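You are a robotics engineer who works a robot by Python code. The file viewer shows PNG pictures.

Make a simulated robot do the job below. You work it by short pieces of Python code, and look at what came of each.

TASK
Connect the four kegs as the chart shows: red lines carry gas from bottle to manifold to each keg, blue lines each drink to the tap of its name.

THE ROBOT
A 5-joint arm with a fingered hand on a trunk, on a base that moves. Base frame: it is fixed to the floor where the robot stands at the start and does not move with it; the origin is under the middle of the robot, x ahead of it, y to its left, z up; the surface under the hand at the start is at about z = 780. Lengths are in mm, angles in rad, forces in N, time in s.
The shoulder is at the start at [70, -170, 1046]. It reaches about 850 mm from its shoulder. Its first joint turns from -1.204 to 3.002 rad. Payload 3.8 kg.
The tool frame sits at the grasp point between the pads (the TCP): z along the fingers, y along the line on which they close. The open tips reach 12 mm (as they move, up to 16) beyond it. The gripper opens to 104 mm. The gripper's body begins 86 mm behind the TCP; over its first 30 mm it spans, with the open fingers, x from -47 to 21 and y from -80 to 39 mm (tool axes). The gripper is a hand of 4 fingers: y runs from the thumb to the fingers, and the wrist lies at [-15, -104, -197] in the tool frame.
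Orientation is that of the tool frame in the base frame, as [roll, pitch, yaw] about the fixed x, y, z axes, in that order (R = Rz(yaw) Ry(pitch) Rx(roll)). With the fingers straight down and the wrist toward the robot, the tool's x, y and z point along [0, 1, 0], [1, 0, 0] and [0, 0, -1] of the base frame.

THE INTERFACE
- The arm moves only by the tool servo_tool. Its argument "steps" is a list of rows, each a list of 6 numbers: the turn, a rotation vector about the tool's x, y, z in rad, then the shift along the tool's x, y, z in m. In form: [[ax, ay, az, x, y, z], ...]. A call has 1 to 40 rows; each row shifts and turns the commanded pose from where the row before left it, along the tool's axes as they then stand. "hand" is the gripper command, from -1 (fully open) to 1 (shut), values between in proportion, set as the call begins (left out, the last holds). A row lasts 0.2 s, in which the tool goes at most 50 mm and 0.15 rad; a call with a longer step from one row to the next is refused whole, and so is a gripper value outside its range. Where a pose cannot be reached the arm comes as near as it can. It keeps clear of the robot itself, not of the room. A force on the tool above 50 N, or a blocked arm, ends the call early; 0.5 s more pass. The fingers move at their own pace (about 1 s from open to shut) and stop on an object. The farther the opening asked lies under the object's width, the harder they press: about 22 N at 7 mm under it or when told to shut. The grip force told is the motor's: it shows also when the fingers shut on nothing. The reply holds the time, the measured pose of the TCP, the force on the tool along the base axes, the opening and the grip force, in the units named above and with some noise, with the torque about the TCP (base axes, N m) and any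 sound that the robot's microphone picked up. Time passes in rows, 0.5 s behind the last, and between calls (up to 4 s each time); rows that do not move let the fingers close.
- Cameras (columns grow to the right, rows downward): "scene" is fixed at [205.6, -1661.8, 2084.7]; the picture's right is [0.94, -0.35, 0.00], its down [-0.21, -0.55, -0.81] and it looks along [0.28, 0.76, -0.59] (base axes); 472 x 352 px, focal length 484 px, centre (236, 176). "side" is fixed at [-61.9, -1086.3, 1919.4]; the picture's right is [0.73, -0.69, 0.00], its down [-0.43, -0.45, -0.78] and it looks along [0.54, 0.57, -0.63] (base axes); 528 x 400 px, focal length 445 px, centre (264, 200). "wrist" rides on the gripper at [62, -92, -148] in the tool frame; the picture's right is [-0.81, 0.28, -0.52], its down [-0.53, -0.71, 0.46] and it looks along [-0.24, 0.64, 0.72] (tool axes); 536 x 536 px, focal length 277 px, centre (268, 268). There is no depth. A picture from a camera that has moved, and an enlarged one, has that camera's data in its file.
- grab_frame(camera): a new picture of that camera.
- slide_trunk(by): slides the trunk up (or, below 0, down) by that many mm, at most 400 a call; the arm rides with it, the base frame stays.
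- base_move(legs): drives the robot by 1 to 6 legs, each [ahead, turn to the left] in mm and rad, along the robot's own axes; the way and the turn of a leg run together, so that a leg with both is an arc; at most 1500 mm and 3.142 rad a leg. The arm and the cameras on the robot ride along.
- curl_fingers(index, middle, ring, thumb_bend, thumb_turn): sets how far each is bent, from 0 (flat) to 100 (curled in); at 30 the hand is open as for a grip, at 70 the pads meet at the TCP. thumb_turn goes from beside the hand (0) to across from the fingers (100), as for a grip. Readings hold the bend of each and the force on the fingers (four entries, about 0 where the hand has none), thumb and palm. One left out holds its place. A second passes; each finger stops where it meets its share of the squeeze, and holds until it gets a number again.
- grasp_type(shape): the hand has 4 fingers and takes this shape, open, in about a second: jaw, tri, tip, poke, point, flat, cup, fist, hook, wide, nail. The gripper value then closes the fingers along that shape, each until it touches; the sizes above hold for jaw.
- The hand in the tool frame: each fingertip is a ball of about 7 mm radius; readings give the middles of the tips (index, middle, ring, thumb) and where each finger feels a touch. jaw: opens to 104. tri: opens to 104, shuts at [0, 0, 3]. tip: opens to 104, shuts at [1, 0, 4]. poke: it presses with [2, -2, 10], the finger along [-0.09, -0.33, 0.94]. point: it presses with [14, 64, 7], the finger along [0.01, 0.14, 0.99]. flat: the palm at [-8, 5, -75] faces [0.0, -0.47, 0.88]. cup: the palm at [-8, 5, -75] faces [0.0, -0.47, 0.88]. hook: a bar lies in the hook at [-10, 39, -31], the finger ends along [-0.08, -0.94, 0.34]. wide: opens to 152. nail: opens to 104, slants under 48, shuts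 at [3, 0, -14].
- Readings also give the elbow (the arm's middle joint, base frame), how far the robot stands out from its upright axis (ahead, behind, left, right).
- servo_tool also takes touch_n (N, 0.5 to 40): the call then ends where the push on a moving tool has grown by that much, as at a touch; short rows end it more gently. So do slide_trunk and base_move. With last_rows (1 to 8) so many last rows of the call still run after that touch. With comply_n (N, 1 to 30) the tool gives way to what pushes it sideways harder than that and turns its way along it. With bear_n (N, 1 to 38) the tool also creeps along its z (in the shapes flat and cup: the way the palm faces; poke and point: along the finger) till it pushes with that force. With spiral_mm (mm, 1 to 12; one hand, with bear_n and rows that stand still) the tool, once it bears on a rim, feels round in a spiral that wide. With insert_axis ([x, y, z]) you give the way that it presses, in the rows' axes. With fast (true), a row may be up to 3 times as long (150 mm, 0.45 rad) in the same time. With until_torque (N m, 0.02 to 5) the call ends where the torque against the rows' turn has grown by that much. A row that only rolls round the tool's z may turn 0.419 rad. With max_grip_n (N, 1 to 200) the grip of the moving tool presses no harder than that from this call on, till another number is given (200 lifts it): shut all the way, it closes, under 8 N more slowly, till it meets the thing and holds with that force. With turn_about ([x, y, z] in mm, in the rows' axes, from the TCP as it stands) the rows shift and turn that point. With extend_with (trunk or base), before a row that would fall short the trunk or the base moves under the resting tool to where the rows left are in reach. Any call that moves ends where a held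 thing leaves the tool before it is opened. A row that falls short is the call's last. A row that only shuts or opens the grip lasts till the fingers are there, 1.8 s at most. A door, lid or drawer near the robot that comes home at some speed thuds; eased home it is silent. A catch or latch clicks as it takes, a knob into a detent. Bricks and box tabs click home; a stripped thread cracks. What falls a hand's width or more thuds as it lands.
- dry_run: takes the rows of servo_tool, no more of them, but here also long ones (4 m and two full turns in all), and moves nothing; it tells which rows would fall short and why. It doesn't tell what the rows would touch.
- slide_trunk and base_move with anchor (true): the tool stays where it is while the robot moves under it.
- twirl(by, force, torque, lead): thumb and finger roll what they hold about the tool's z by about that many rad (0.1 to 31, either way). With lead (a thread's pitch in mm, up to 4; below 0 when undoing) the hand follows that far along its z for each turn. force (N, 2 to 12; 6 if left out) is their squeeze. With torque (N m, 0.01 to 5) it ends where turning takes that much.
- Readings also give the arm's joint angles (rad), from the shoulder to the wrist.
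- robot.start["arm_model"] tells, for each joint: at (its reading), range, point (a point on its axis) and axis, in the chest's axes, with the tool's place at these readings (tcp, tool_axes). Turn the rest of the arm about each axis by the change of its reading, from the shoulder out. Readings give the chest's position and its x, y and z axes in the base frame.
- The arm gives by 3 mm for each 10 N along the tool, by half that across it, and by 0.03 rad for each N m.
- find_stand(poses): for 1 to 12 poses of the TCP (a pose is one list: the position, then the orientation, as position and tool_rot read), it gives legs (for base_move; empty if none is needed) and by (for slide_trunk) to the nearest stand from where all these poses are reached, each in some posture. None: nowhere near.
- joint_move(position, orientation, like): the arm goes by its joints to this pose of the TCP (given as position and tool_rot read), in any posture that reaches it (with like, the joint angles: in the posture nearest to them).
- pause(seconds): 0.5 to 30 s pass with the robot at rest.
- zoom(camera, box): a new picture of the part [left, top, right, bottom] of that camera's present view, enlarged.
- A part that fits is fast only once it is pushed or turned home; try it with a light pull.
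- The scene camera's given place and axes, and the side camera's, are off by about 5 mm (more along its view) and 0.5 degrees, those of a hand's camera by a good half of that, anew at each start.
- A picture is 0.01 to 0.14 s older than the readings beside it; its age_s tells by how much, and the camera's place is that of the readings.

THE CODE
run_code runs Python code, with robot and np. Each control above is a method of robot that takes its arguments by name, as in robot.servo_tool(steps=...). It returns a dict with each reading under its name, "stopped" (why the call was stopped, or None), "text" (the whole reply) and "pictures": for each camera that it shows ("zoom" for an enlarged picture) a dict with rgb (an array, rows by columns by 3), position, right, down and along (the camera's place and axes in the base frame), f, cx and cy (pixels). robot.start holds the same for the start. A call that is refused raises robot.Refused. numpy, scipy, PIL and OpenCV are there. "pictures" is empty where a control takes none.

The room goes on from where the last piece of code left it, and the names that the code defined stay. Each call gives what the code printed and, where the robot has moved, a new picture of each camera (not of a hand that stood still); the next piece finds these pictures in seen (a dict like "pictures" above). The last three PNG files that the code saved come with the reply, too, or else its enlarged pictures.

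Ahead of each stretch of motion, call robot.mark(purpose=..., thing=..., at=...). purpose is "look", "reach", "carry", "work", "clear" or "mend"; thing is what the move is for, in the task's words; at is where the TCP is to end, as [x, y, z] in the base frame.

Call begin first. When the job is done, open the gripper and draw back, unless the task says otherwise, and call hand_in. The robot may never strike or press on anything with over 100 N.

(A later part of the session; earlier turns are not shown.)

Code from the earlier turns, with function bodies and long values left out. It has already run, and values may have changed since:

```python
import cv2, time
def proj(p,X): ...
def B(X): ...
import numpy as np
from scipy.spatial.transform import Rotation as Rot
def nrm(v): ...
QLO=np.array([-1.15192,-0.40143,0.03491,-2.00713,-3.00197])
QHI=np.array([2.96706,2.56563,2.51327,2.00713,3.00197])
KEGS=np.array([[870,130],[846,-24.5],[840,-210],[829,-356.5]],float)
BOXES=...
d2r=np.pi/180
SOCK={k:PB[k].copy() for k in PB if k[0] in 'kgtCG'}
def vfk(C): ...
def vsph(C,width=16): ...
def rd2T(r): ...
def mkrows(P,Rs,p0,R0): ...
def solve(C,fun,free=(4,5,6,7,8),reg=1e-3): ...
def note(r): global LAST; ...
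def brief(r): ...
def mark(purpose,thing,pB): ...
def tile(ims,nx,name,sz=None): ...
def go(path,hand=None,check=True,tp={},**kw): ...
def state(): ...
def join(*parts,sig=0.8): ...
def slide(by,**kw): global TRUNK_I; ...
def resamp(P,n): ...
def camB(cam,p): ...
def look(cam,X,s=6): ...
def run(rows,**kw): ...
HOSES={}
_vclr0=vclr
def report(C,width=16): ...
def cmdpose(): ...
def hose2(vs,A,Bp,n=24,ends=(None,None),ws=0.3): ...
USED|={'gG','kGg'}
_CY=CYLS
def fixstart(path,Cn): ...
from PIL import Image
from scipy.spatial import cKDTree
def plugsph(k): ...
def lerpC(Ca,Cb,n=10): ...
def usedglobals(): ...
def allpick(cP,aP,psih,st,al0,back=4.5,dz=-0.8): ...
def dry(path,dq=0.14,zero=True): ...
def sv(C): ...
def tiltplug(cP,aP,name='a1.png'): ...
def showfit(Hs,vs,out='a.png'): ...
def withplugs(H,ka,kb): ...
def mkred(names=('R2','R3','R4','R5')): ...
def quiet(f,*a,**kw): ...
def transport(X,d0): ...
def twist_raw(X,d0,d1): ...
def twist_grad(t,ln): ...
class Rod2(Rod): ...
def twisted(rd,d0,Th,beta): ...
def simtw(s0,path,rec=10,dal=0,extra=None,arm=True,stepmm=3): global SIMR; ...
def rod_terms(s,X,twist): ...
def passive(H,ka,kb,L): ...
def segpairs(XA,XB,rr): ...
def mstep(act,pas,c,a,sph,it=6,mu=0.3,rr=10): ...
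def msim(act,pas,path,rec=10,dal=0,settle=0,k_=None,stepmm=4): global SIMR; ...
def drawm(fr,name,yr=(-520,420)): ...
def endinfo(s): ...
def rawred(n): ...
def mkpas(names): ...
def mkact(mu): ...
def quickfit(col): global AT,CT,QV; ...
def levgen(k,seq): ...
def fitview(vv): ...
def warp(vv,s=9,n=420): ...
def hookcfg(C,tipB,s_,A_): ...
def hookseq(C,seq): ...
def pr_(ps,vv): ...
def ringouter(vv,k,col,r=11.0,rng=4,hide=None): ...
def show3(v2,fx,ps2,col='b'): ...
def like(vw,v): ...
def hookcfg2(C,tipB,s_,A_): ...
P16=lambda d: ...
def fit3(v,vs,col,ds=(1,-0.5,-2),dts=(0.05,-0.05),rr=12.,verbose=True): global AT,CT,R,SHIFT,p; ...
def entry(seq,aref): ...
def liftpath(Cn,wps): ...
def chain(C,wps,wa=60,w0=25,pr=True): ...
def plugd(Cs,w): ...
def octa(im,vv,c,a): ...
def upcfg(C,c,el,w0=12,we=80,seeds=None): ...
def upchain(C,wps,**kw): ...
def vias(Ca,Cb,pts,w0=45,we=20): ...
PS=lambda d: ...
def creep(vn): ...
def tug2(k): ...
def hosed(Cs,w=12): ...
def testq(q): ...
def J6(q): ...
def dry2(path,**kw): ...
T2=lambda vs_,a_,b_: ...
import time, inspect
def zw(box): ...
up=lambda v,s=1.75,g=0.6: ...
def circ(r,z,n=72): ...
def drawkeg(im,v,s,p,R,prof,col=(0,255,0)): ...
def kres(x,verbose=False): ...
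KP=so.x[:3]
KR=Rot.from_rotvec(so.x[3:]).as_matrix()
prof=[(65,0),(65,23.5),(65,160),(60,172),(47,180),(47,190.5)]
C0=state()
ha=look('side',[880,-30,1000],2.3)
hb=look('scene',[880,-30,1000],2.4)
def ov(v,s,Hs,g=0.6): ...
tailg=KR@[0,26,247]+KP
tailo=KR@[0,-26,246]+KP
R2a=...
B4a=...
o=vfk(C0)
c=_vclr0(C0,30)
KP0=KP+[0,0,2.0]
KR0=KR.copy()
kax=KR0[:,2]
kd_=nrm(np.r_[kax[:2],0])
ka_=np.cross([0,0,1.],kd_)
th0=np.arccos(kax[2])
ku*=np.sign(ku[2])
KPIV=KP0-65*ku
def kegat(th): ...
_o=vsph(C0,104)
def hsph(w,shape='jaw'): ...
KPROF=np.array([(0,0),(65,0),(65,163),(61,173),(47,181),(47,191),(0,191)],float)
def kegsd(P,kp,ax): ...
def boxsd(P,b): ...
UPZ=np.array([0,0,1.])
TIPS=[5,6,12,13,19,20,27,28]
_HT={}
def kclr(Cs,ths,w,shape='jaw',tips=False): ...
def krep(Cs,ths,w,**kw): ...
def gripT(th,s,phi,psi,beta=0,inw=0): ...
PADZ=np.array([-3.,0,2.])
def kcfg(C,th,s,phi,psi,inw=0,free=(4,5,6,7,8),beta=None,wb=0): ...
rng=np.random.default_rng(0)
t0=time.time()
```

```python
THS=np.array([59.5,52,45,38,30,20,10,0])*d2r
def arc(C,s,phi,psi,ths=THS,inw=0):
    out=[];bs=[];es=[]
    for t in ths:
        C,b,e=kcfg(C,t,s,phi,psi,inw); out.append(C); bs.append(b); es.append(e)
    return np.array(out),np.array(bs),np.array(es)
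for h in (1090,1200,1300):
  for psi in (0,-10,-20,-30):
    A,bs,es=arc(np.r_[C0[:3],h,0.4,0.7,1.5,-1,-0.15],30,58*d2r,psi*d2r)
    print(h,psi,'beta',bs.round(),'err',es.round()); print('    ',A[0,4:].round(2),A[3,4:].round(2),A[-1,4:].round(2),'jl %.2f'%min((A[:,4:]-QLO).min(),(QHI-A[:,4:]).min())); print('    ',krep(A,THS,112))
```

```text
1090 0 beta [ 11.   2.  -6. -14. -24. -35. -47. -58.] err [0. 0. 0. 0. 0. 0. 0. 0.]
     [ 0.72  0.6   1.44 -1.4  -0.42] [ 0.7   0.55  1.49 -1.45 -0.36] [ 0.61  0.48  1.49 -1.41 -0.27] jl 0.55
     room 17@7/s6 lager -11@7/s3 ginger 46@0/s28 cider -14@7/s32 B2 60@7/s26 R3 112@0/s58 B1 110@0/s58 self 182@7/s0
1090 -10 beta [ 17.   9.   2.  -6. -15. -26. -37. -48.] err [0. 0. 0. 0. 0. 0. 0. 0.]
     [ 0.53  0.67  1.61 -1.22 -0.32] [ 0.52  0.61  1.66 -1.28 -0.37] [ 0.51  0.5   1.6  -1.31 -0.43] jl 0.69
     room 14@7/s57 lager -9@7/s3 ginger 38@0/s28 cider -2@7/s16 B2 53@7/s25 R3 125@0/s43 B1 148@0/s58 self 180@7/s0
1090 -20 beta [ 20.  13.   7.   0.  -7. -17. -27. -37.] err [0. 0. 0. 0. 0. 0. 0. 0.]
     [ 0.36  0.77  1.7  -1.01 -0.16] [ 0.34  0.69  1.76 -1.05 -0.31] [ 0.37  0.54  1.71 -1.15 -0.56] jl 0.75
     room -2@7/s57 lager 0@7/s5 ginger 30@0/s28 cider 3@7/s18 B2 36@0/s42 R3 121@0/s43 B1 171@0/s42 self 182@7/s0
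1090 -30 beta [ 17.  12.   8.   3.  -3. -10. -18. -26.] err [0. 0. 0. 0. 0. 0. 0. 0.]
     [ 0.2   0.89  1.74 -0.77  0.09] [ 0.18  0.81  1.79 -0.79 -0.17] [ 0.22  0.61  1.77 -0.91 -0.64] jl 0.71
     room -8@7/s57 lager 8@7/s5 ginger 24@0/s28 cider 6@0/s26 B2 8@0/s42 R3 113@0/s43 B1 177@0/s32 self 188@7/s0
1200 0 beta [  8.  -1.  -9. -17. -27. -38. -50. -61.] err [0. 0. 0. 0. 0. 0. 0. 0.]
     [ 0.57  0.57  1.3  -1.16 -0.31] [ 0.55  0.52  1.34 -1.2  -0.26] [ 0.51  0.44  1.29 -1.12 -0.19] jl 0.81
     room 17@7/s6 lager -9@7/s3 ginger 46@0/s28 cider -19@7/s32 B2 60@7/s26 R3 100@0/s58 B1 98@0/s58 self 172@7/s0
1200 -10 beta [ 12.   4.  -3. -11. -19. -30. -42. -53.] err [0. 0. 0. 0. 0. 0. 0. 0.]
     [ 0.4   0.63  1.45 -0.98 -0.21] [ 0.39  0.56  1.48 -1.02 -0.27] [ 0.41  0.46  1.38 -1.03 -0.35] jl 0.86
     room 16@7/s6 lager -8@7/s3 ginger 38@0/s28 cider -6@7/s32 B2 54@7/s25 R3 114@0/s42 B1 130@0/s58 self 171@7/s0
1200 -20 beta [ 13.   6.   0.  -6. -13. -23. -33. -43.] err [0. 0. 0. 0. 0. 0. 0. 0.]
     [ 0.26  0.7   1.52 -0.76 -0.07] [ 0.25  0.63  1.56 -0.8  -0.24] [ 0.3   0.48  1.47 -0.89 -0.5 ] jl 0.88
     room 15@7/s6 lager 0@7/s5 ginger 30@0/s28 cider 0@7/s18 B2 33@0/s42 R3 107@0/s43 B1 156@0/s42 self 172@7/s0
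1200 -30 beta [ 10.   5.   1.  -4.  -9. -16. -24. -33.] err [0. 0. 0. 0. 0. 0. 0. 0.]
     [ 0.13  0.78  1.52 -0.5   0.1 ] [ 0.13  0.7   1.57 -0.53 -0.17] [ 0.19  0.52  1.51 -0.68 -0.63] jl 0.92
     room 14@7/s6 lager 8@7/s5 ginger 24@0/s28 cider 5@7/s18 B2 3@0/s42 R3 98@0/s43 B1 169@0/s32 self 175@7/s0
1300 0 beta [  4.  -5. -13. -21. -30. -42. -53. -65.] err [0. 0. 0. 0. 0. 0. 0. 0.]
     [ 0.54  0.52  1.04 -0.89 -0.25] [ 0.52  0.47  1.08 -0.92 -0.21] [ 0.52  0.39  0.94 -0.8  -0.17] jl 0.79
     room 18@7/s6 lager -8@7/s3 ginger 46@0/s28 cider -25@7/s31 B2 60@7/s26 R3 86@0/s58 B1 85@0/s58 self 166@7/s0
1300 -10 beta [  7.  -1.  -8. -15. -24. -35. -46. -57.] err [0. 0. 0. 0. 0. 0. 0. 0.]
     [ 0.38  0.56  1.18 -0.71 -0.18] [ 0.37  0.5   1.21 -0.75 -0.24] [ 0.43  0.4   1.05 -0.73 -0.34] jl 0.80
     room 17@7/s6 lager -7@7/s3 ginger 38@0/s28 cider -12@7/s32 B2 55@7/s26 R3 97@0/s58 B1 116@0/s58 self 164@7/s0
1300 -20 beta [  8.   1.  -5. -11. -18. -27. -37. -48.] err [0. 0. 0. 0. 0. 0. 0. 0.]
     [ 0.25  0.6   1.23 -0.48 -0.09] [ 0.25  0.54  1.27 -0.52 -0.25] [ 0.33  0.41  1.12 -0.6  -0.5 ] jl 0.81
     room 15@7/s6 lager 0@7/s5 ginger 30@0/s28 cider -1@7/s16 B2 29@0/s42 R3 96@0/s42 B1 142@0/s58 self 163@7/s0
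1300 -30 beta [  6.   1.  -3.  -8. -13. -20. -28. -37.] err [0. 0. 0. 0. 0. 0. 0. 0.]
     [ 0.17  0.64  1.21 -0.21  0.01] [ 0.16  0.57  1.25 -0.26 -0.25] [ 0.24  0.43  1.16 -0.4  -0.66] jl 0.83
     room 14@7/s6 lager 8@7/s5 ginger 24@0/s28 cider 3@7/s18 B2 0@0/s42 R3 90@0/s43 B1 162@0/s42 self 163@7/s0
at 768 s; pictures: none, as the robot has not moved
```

```python
sK,phK,psK=30,63*d2r,-24*d2r; hK=1210
PADZ=np.array([-3.,0,0.])
Cu=C0.copy(); Cu[3]=hK
print('slide',krep(lerpC(C0,Cu,12),th0,29,shape='tip',tips=True))
print('open ',krep(Cu,th0,152,tips=True))
A,bs,es=arc(np.r_[C0[:3],hK,0.2,0.75,1.5,-0.65,0],sK,phK,psK); print(bs.round(),es.round(1))
for i in range(len(A)): print(round(THS[i]/d2r),A[i,4:].round(2),vfk(A[i])[0][0].round(),krep(A[i],THS[i],114))
Cg=A[0]; pg,Rg=[x[0] for x in vfk(Cg)[:2]]; print(Rg.round(2))
def kback(Cg,d,dirn=None):
    pg,Rg=[x[0] for x in vfk(Cg)[:2]]; dirn=-Rg[:,2] if dirn is None else dirn
    return solve(Cg,lambda p,R:np.r_[p-(pg+d*dirn),100*(R[:,1]-Rg[:,1]),10*(R[:,2]-Rg[:,2])])[0]
bk=np.array([kback(Cg,d,nrm(-Rg[:,2]-0.35*kax)) for d in (60,45,30,15,0)])
for C in bk: print(C[4:].round(2),vfk(C)[0][0].round(),krep(C,th0,140,tips=True))
pth=join(lerpC(Cu,bk[0],12)); print(krep(pth,th0,152,tips=True))
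for C in pth[::4]: print(C[4:].round(2),vfk(C)[0][0].round(),krep(C,th0,152,tips=True))
```

```text
slide room 10@0/s57 lager 84@0/s3 ginger 107@0/s17 cider 55@0/s17 B2 11@0/s27 R3 126@11/s32 B1 118@11/s32 self 196@0/s0
open  room 128@0/s57 lager 81@0/s6 ginger 123@0/s20 cider 102@0/s20 B2 97@0/s28 R3 126@0/s32 B1 115@0/s16 self 196@0/s0
[ 11.   6.   0.  -5. -12. -20. -29. -39.] [0. 0. 0. 0. 0. 0. 0. 0.]
60 [ 0.21  0.71  1.47 -0.61 -0.02] [879. -69. 874.] room 63@0/s28 lager 64@0/s3 ginger 26@0/s28 cider 2@0/s26 B2 16@0/s42 R3 101@0/s42 B1 163@0/s42 self 201@0/s0
52 [ 0.2   0.69  1.49 -0.62 -0.09] [872. -59. 871.] room 61@0/s28 lager 51@0/s3 ginger 34@0/s28 cider 3@0/s26 B2 22@0/s42 R3 113@0/s42 B1 171@0/s42 self 198@0/s0
45 [ 0.2   0.67  1.5  -0.63 -0.15] [865. -50. 866.] room 58@0/s28 lager 41@0/s3 ginger 41@0/s28 cider 3@0/s26 B2 27@0/s42 R3 124@0/s42 B1 179@0/s58 self 195@0/s0
38 [ 0.2   0.64  1.51 -0.64 -0.22] [859. -42. 859.] room 54@0/s28 lager 33@0/s3 ginger 48@0/s28 cider 3@0/s26 B2 31@0/s42 R3 135@0/s42 B1 187@0/s58 self 192@0/s0
30 [ 0.21  0.61  1.51 -0.66 -0.3 ] [852. -33. 851.] room 49@0/s28 lager 24@0/s3 ginger 56@0/s28 cider 3@0/s26 B2 34@0/s42 R3 148@0/s42 B1 195@0/s58 self 187@0/s0
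20 [ 0.22  0.57  1.5  -0.69 -0.4 ] [845. -24. 838.] room 40@0/s28 lager 16@0/s4 ginger 65@0/s28 cider 3@0/s26 B2 36@0/s42 R3 162@0/s42 B1 205@0/s58 self 182@0/s0
10 [ 0.24  0.53  1.48 -0.72 -0.49] [840. -17. 823.] room 30@0/s28 lager 8@0/s5 ginger 72@0/s28 cider 2@0/s18 B2 35@0/s42 R3 175@0/s42 B1 213@0/s58 self 177@0/s0
0 [ 0.26  0.49  1.44 -0.76 -0.56] [836. -11. 807.] room 14@0/s6 lager 4@0/s5 ginger 77@0/s28 cider -1@0/s18 B2 33@0/s42 R3 186@0/s58 B1 219@0/s58 self 172@0/s0
[[-0.38  0.61  0.69]
 [ 0.65  0.71 -0.27]
 [-0.65  0.35 -0.67]]
[ 0.14  0.72  1.72 -0.81  0.04] [833. -42. 901.] room 91@0/s28 lager 33@0/s5 ginger 62@0/s28 cider 48@0/s6 B2 26@0/s27 R3 138@0/s43 B1 160@0/s32 self 201@0/s0
[ 0.15  0.72  1.66 -0.76  0.03] [844. -48. 894.] room 84@0/s28 lager 39@0/s5 ginger 50@0/s28 cider 37@0/s6 B2 33@0/s26 R3 128@0/s43 B1 161@0/s31 self 201@0/s0
[ 0.17  0.72  1.6  -0.71  0.01] [856. -55. 888.] room 78@0/s28 lager 46@0/s3 ginger 40@0/s28 cider 29@0/s6 B2 39@0/s42 R3 118@0/s43 B1 163@0/s42 self 201@0/s0
[ 0.19  0.72  1.53 -0.66 -0.  ] [868. -62. 881.] room 71@0/s28 lager 52@0/s3 ginger 30@0/s28 cider 21@0/s6 B2 27@0/s42 R3 109@0/s43 B1 163@0/s42 self 201@0/s0
[ 0.21  0.71  1.47 -0.61 -0.02] [879. -69. 874.] room 64@0/s28 lager 58@0/s3 ginger 20@0/s28 cider 12@0/s26 B2 16@0/s42 R3 101@0/s42 B1 163@0/s42 self 201@0/s0
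room 92@19/s28 lager 29@19/s5 ginger 62@19/s28 cider 56@19/s6 B2 13@16/s28 R3 126@0/s32 B1 115@0/s16 self 196@0/s0
[ 0.28  0.67  2.03 -1.52  0.52] [760. -26. 963.] room 128@0/s57 lager 81@0/s6 ginger 123@0/s20 cider 102@0/s20 B2 97@0/s28 R3 126@0/s32 B1 115@0/s16 self 196@0/s0
[ 0.25  0.68  1.96 -1.37  0.41] [779. -28. 950.] room 123@0/s20 lager 65@0/s6 ginger 129@0/s20 cider 92@0/s20 B2 70@0/s28 R3 133@0/s32 B1 120@0/s32 self 197@0/s0
[ 0.22  0.69  1.9  -1.22  0.31] [796. -30. 937.] room 117@0/s20 lager 51@0/s6 ginger 120@0/s28 cider 82@0/s20 B2 45@0/s28 R3 139@0/s42 B1 128@0/s32 self 198@0/s0
[ 0.19  0.7   1.83 -1.07  0.21] [811. -33. 924.] room 115@0/s28 lager 40@0/s6 ginger 98@0/s28 cider 74@0/s20 B2 22@0/s28 R3 140@0/s58 B1 138@0/s32 self 199@0/s0
[ 0.16  0.71  1.77 -0.92  0.11] [824. -38. 910.] room 102@0/s28 lager 32@0/s5 ginger 77@0/s28 cider 64@0/s6 B2 13@0/s28 R3 139@0/s58 B1 150@0/s32 self 200@0/s0
at 768 s; pictures: none, as the robot has not moved
```

```python
mark('mend','the Cider keg',vfk(bk[0])[0][0])
r=slide(hK-C0[3])
r=note(robot.grasp_type(shape='wide')); brief(r); print(r['fingertips'])
Cn=state(); pth=fixstart(join(lerpC(Cu,bk[0],12)),Cn); c=kclr(pth,th0,152,tips=True); print(krep(pth,th0,152,tips=True))
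if min(c[k].min() for k in ('room','lager','ginger','cider'))>20:
    r=go(pth,hand=1-140/76.); print(r['fingertips'],r['bend'])
wv=camB('wrist',robot.grab_frame(camera='wrist')['pictures']['wrist']); ka2=look('side',[860,-60,870],4); kc2=look('scene',[860,-60,870],4)
tile([drawkeg(up(v,s),v,s,KP,KR,prof) for v,s in ((ka2,1.75),(kc2,1.75),(wv,1.4))],2,'a.png')
```

```text
t 770.2 stop None | p [759.9 -27.6 962.5] F [-0.9 -0.5 -0.5] T [0.02, 0.02, -0.01] w 29.1 gf 0.2 | base [ 75.1 -46.3] 39.81 h 1209.4 q [ 0.279  0.67   2.026 -1.522  0.517] | model err [-0.2 -2.7  1.6] [-0.001 -0.     0.001]
    {'the forearm leant on something, up to 5 N': '', 'stops so far': 1}
t 771.1 stop None | p [760.3 -26.8 962.8] F [ 0.3 -0.1  0.1] T [0.0, 0.0, -0.02] w 149.1 gf 0.2 | base [ 74.9 -46.2] 39.81 h 1209.5 q [ 0.281  0.67   2.026 -1.524  0.515] | model err [ 0.3 -2.   1.1] [ 0.001 -0.002  0.001]
    {'stops so far': 1}
[[4.9, 80.0, -13.0], [-10.3, 76.3, -10.2], [-28.3, 73.4, -10.9], [-1.6, -82.4, -12.1]]
room 93@19/s28 lager 29@19/s5 ginger 62@19/s28 cider 56@19/s6 B2 13@16/s28 R3 125@0/s32 B1 115@0/s16 self 196@0/s0
t 772.9 stop None | p [833.3 -40.5 899.5] F [-0.7  0.6 -0.6] T [0.0, 0.01, -0.02] w 140.1 gf 0.0 | base [ 75.  -46.2] 39.81 h 1209.5 q [ 0.14   0.721  1.719 -0.805  0.037] | model err [ 1.1 -0.9 -0.9] [-0.    -0.001  0.   ]
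    {"joints allow a turn about the tool's z of": [0.0, 0.0], 'stops so far': 1}
   rows 7 miss [ 0.7  1.1 -1.8] [-0.05 -0.15  0.14] dq [-0.968 -0.001  0.     0.001  0.002 -0.001]
[[6.2, 76.3, -9.3], [-10.8, 77.3, -7.7], [-26.9, 78.2, -12.9], [0.3, -78.4, -8.7]] [19.0, 20.0, 17.0, 0.0, 100.0]
at 773 s; pictures: scene, wrist, side, a.png
```

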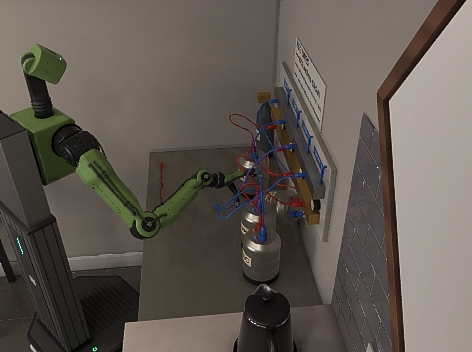

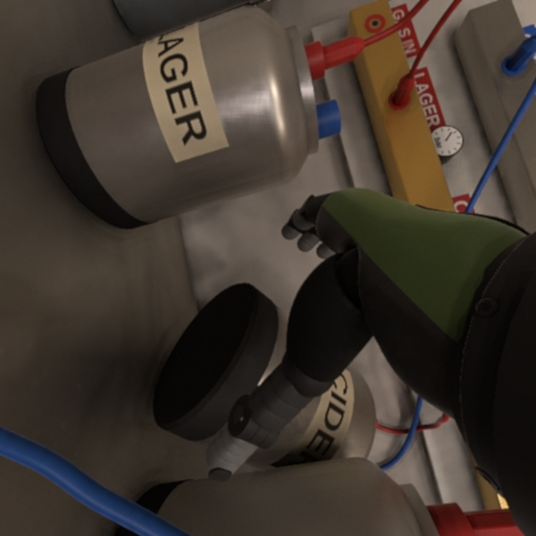

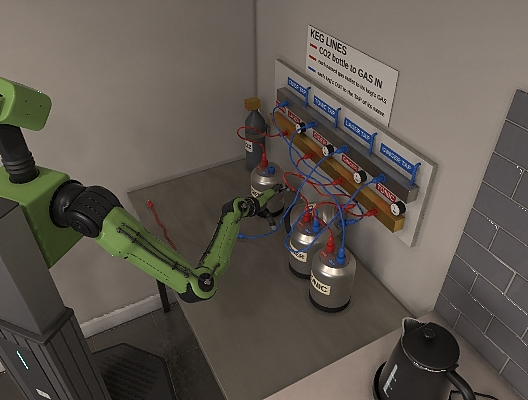

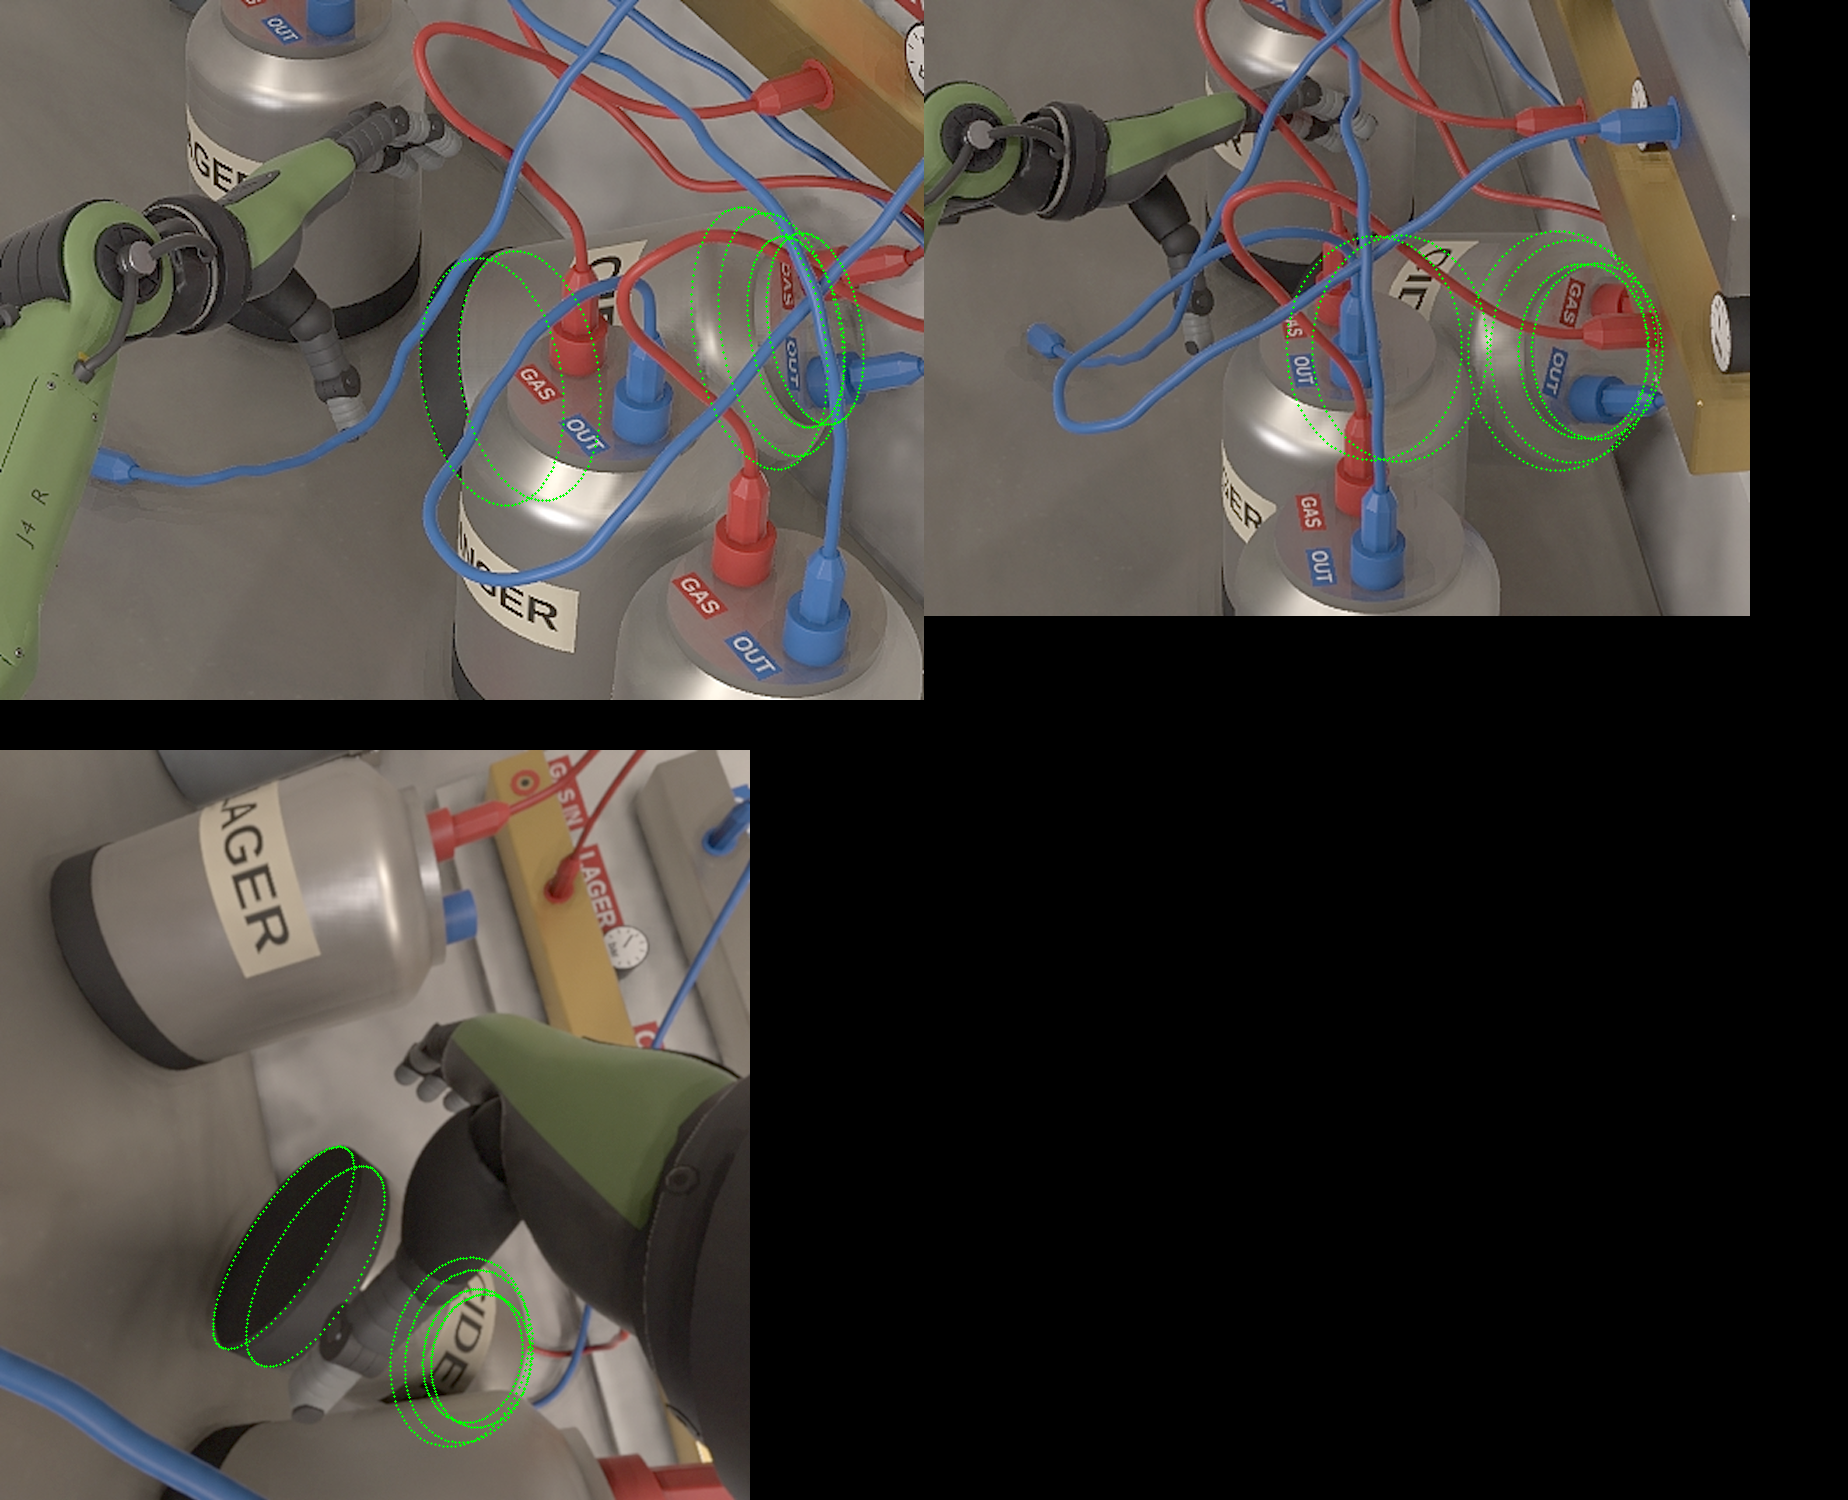

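```python
Cn=state(); Cg,b,e=kcfg(np.r_[Cn[:4],A[0,4:]],th0,sK+2,phK,psK); print(b,e)
pth=join(lerpC(Cn,Cg,8)); print(krep(pth,th0,138,tips=True))
c=kclr(pth,th0,138,tips=True)
if min(c[k].min() for k in ('room','lager','ginger'))>15 and c['cider'].min()>6:
    mark('mend','the Cider keg',vfk(Cg)[0][0])
    r=go(pth,touch_n=8); print(r['fingertips'])
    if r and not r['stopped']:
        r=run([[0.]*6]*3,hand=1.0); print(r['text'])
def kview(kp,kr):
    global wv,ka2,kc2
    wv=camB('wrist',robot.grab_frame(camera='wrist')['pictures']['wrist']); ka2=look('side',[880,-80,900],3.5); kc2=look('scene',[880,-80,900],3.5)
    tile([drawkeg(up(v,s),v,s,kp,kr,prof) for v,s in ((ka2,1.75),(kc2,1.75),(wv,1.3))],2,'a.png')
kview(KP,KR)
```

```text
11.593483124335743 5.740827858030701e-06
room 65@7/s28 lager 33@0/s5 ginger 19@7/s28 cider 12@7/s26 B2 16@7/s42 R3 99@7/s42 B1 160@0/s32 self 201@0/s0
t 775.8 stop None | p [880.9 -69.  875.7] F [-0.  -0.2 -0.4] T [-0.01, 0.01, -0.04] w 140.1 gf 0.0 | base [ 75.  -46.3] 39.81 h 1209.5 q [ 0.213  0.716  1.466 -0.609 -0.019] | model err [ 0.7 -0.8  0.1] [-0.001  0.    -0.   ]
    {"joints allow a turn about the tool's z of": [0.0, 0.0], 'stops so far': 1}
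   rows 4 miss [0.9 1.2 0.1] [ 0.02  0.   -0.05] dq [-0.229  0.003 -0.002 -0.002 -0.    -0.001]
[[6.2, 76.3, -9.3], [-10.8, 77.3, -7.7], [-26.9, 78.2, -12.9], [0.3, -78.4, -8.7]]
t 777.9 stop None | p [878.5 -68.4 879.2] F [0.3 1.8 3.5] T [0.03, -0.05, 0.05] w 109.4 gf 4.9 | base [ 73.9 -47.3] 39.82 h 1210.7 q [ 0.211  0.717  1.471 -0.609 -0.017] | model err [ 0.  -0.1  1.3] [-0.001 -0.002 -0.004]
    {'mean force': [0.0, 0.88, 1.25], 'touch': [[6.9, 48.1, -9.3], [-10.3, 54.1, 7.7], [-26.5, 49.6, 2.8], [2.2, -60.8, 1.0]], "joints allow a turn about the tool's z of": [0.0, 0.0], 'stops so far': 1}
time_s: 777.9
position: [832.9, -287.7, 879.2]
tool_rot: [2.653, 0.715, 1.835]
ft_force: [0.8, 1.7, 3.5]
mean force: [0.0, 0.88, 1.25]
ft_torque: [0.03, -0.05, 0.05]
grip_width: 109.4
gripper_force: 4.9
shape: wide
bend: [28.0, 30.0, 33.0, 21.0, 97.0]
finger forces: [7.9, 1.6, 0.3, 0.0, 7.1, 0.0]
fingertips: [[6.2, 60.8, 1.4], [-11.4, 59.5, 3.9], [-27.0, 55.6, 0.7], [-0.1, -66.1, -0.3]]
touch: [[6.9, 48.1, -9.3], [-10.3, 54.1, 7.7], [-26.5, 49.6, 2.8], [2.2, -60.8, 1.0]]
joint angles: [0.211, 0.717, 0.0, 1.471, 0.0, -0.609, -0.017]
elbow: [365.4, -356.4, 964.7]
joints allow a turn about the tool's z of: [0.0, 0.0]
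trunk travel left (down, up): [-663.0, 277.0]
robot x, y, heading: [60.1, -64.1, 0.439]
stands out: [673.0, 272.0, 309.0, 553.0]
chest position: [59.6, -64.4, 1210.7]
chest axes: [[0.9047, 0.426, 0.0002], [-0.426, 0.9047, -0.0004], [-0.0003, 0.0003, 1.0]]
stops so far: 1
at 778 s; pictures: scene, wrist, side, a.png
```

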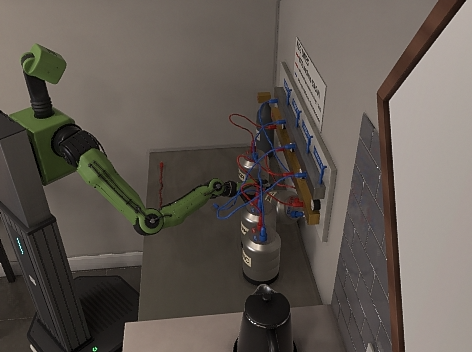

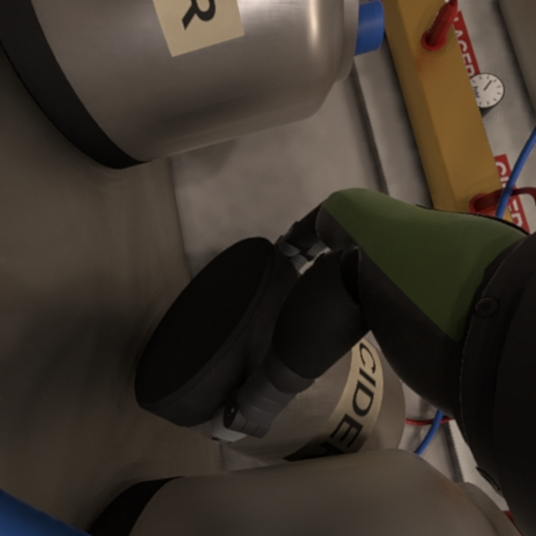

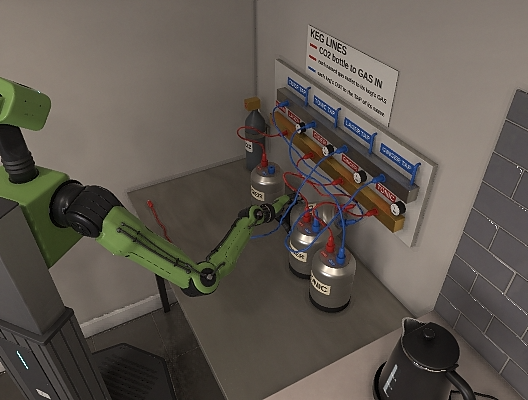

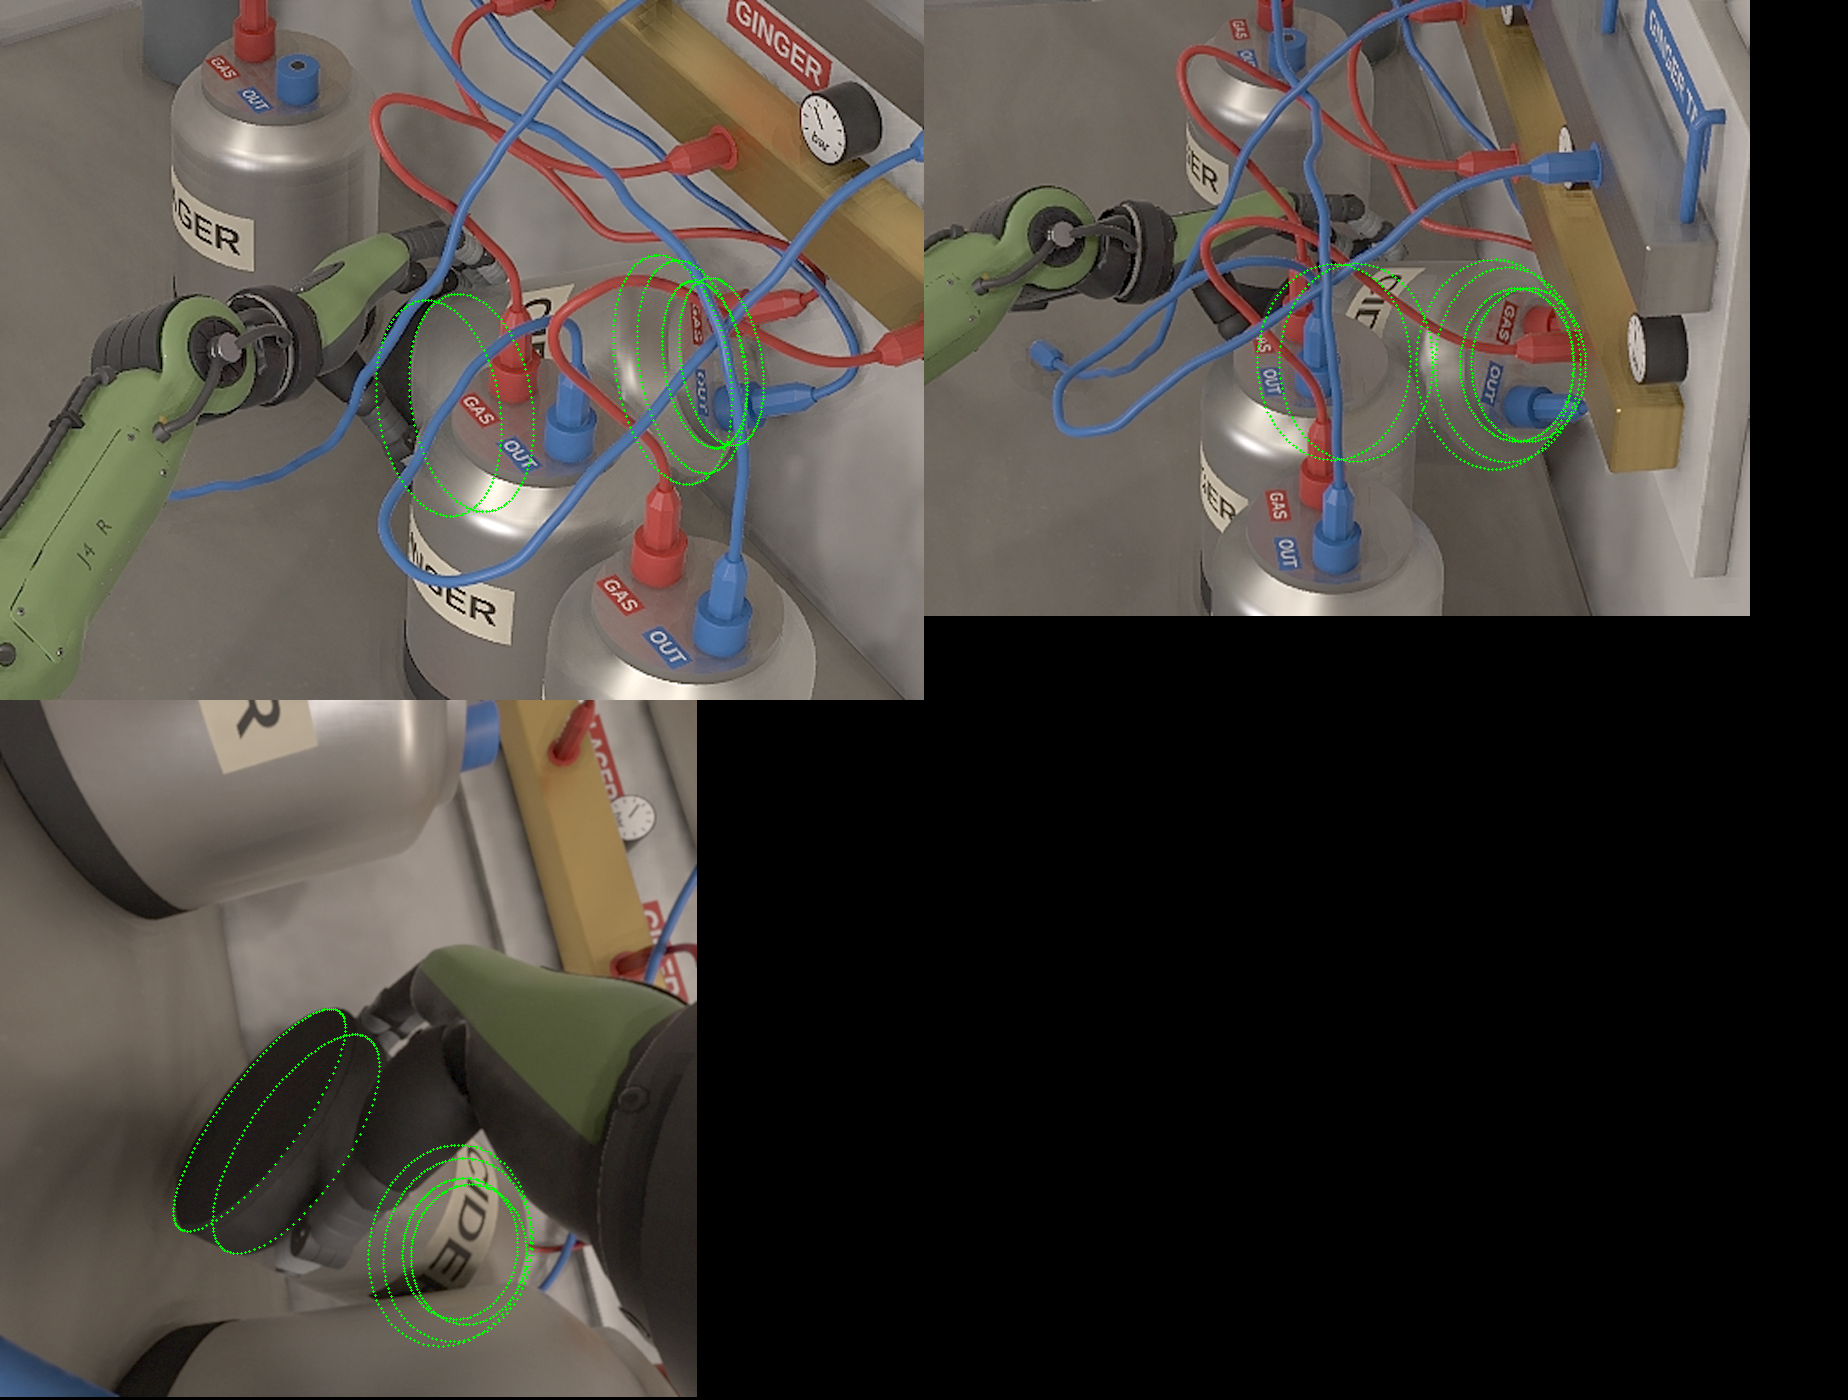

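```python
pg,Rg=[x[0] for x in vfk(Cg)[:2]]; PADZ=np.array([0.,-3,0]); mid0=pg+Rg@PADZ; y0_=Rg[:,1].copy()
def karc(C,th,dl):
    Rr=kegat(th)[1]; v=mid0-KPIV; n_=nrm(v-(v@ka_)*ka_*0.5); m=KPIV+Rr@(v-dl*n_); y=Rr@y0_
    return solve(C,lambda p,R:np.r_[p+R@PADZ-m,120*(R[:,1]-y)])[0]
def kpath(C,tds):
    out=[]
    for t,dl in tds: C=karc(C,t*d2r,dl); out.append(C)
    return np.array(out)
def kinfo(r):
    print('  F mean',B(r.get('mean force',r['ft_force'])).round(1),'fingers',r['finger forces'],'tips',r['fingertips'],'touch',r.get('touch'),{k:v for k,v in r.items() if 'sound' in k or 'hear' in k})
    F=-B(r.get('mean force',r['ft_force'])); p=rd2T(r)[0]; T=-B(r['ft_torque'])*1000; M=np.cross(p-KPIV,F)+T; print('  on keg: F(d,a,z)',np.round([F@kd_,F@ka_,F[2]],1),'M about pivot (righting, d, z)',np.round([-M@ka_,M@kd_,M[2]]))
def krun(Cs,still=2,**kw):
    P,Rs=vfk(Cs)[:2]; rows=mkrows(P,Rs,*cmdpose())+[[0.]*6]*still; d=robot.dry_run(steps=rows)
    if 'every row is in reach' not in d['text']: print('NOT RUN',d['text']); return None
    r=run(rows,**kw); kinfo(r); return r
print(mid0-KPIV)
Pk=kpath(Cg,[(59.5,1.5),(59.5,3)]); mark('mend','the Cider keg',vfk(karc(Cg,0,0))[0][0])
r=krun(Pk,still=3,touch_n=25)
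```

```text
[-25.86190871   8.53718447  94.9630914 ]
t 779.0 stop None | p [878.6 -68.3 878.7] F [-0.3  3.8  6.5] T [0.03, -0.05, -0.01] w 110.0 gf 4.9 | base [ 73.6 -47.4] 39.82 h 1210.9 q [ 0.211  0.717  1.466 -0.599 -0.016] | model err [-0.3 -0.1  1. ] [-0.001 -0.002 -0.001]
    {'mean force': [0.39, 3.48, 6.35], 'touch': [[7.3, 47.9, -9.7], [-9.8, 53.7, 7.1], [-26.1, 50.7, 3.1], [1.3, -60.0, 0.5]], "joints allow a turn about the tool's z of": [0.0, 0.0], 'stops so far': 1}
  F mean [-0.5  3.5  6.4] fingers [9.2, 1.9, 0.4, 0.0, 7.1, 0.0] tips [[6.2, 60.8, 1.4], [-11.4, 59.5, 3.9], [-27.0, 55.6, 0.7], [-0.1, -66.1, -0.3]] touch [[7.3, 47.9, -9.7], [-9.8, 53.7, 7.1], [-26.1, 50.7, 3.1], [1.3, -60.0, 0.5]] {}
  on keg: F(d,a,z) [ 3.1 -1.6 -6.4] M about pivot (righting, d, z) [-137.  189.   92.]
at 779 s; pictures: scene, wrist, side
```

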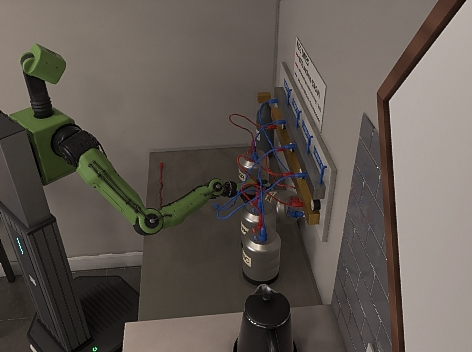

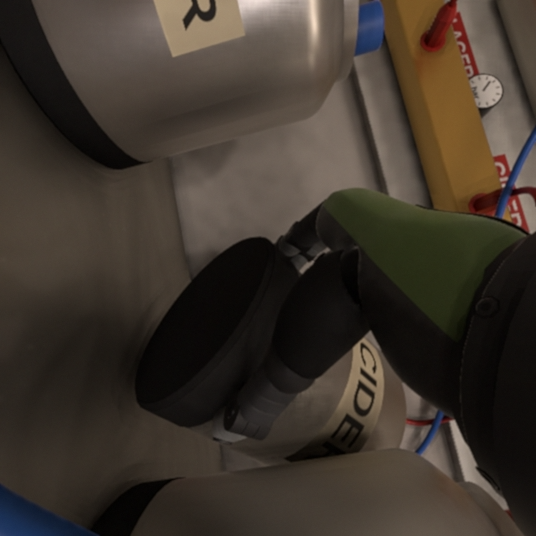

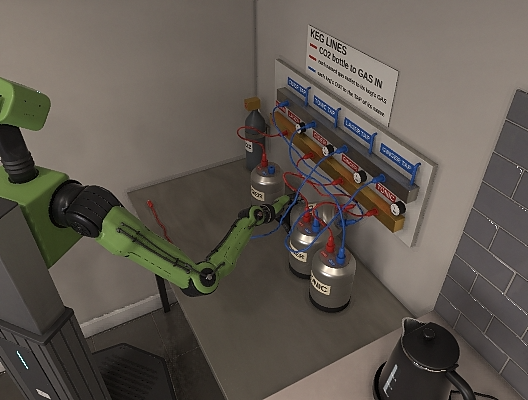

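```python
Pk=kpath(Pk[-1],[(59.3,4.5),(58.8,6),(58,7),(56.8,7),(55.5,7),(54.5,7)])
r=krun(Pk,still=3,touch_n=30,hand=1.0)
def kshow(th):
    kp,Rr=kegat(th*d2r); kview(kp-[0,0,2.],Rr@KR0)
kshow(56)
```

```text
t 781.0 stop None | p [877.8 -65.5 874.1] F [ 0.6 -1.6  9.8] T [0.02, -0.02, -0.11] w 109.4 gf 4.7 | base [ 72.8 -47.3] 39.8 h 1210.7 q [ 0.211  0.703  1.464 -0.597 -0.058] | model err [ 2.1 -0.8  1.4] [-0.    -0.005 -0.   ]
    {'mean force': [1.33, -2.45, 11.68], 'touch': [[6.2, 58.0, 4.0], [-11.1, 55.6, 7.0], [-26.7, 50.9, 2.1], [-1.1, -58.7, 0.9]], "joints allow a turn about the tool's z of": [0.0, 0.0], 'stops so far': 1}
  F mean [ 1.9 -2.  11.7] fingers [5.4, 1.9, 1.1, 0.1, 6.8, 0.1] tips [[5.3, 62.3, 0.6], [-12.3, 59.4, 4.6], [-27.6, 55.6, 0.2], [-2.5, -64.4, -1.1]] touch [[6.2, 58.0, 4.0], [-11.1, 55.6, 7.0], [-26.7, 50.9, 2.1], [-1.1, -58.7, 0.9]] {}
  on keg: F(d,a,z) [ -2.8  -0.3 -11.7] M about pivot (righting, d, z) [600. 147.  86.]
at 781 s; pictures: scene, wrist, side, a.png
```

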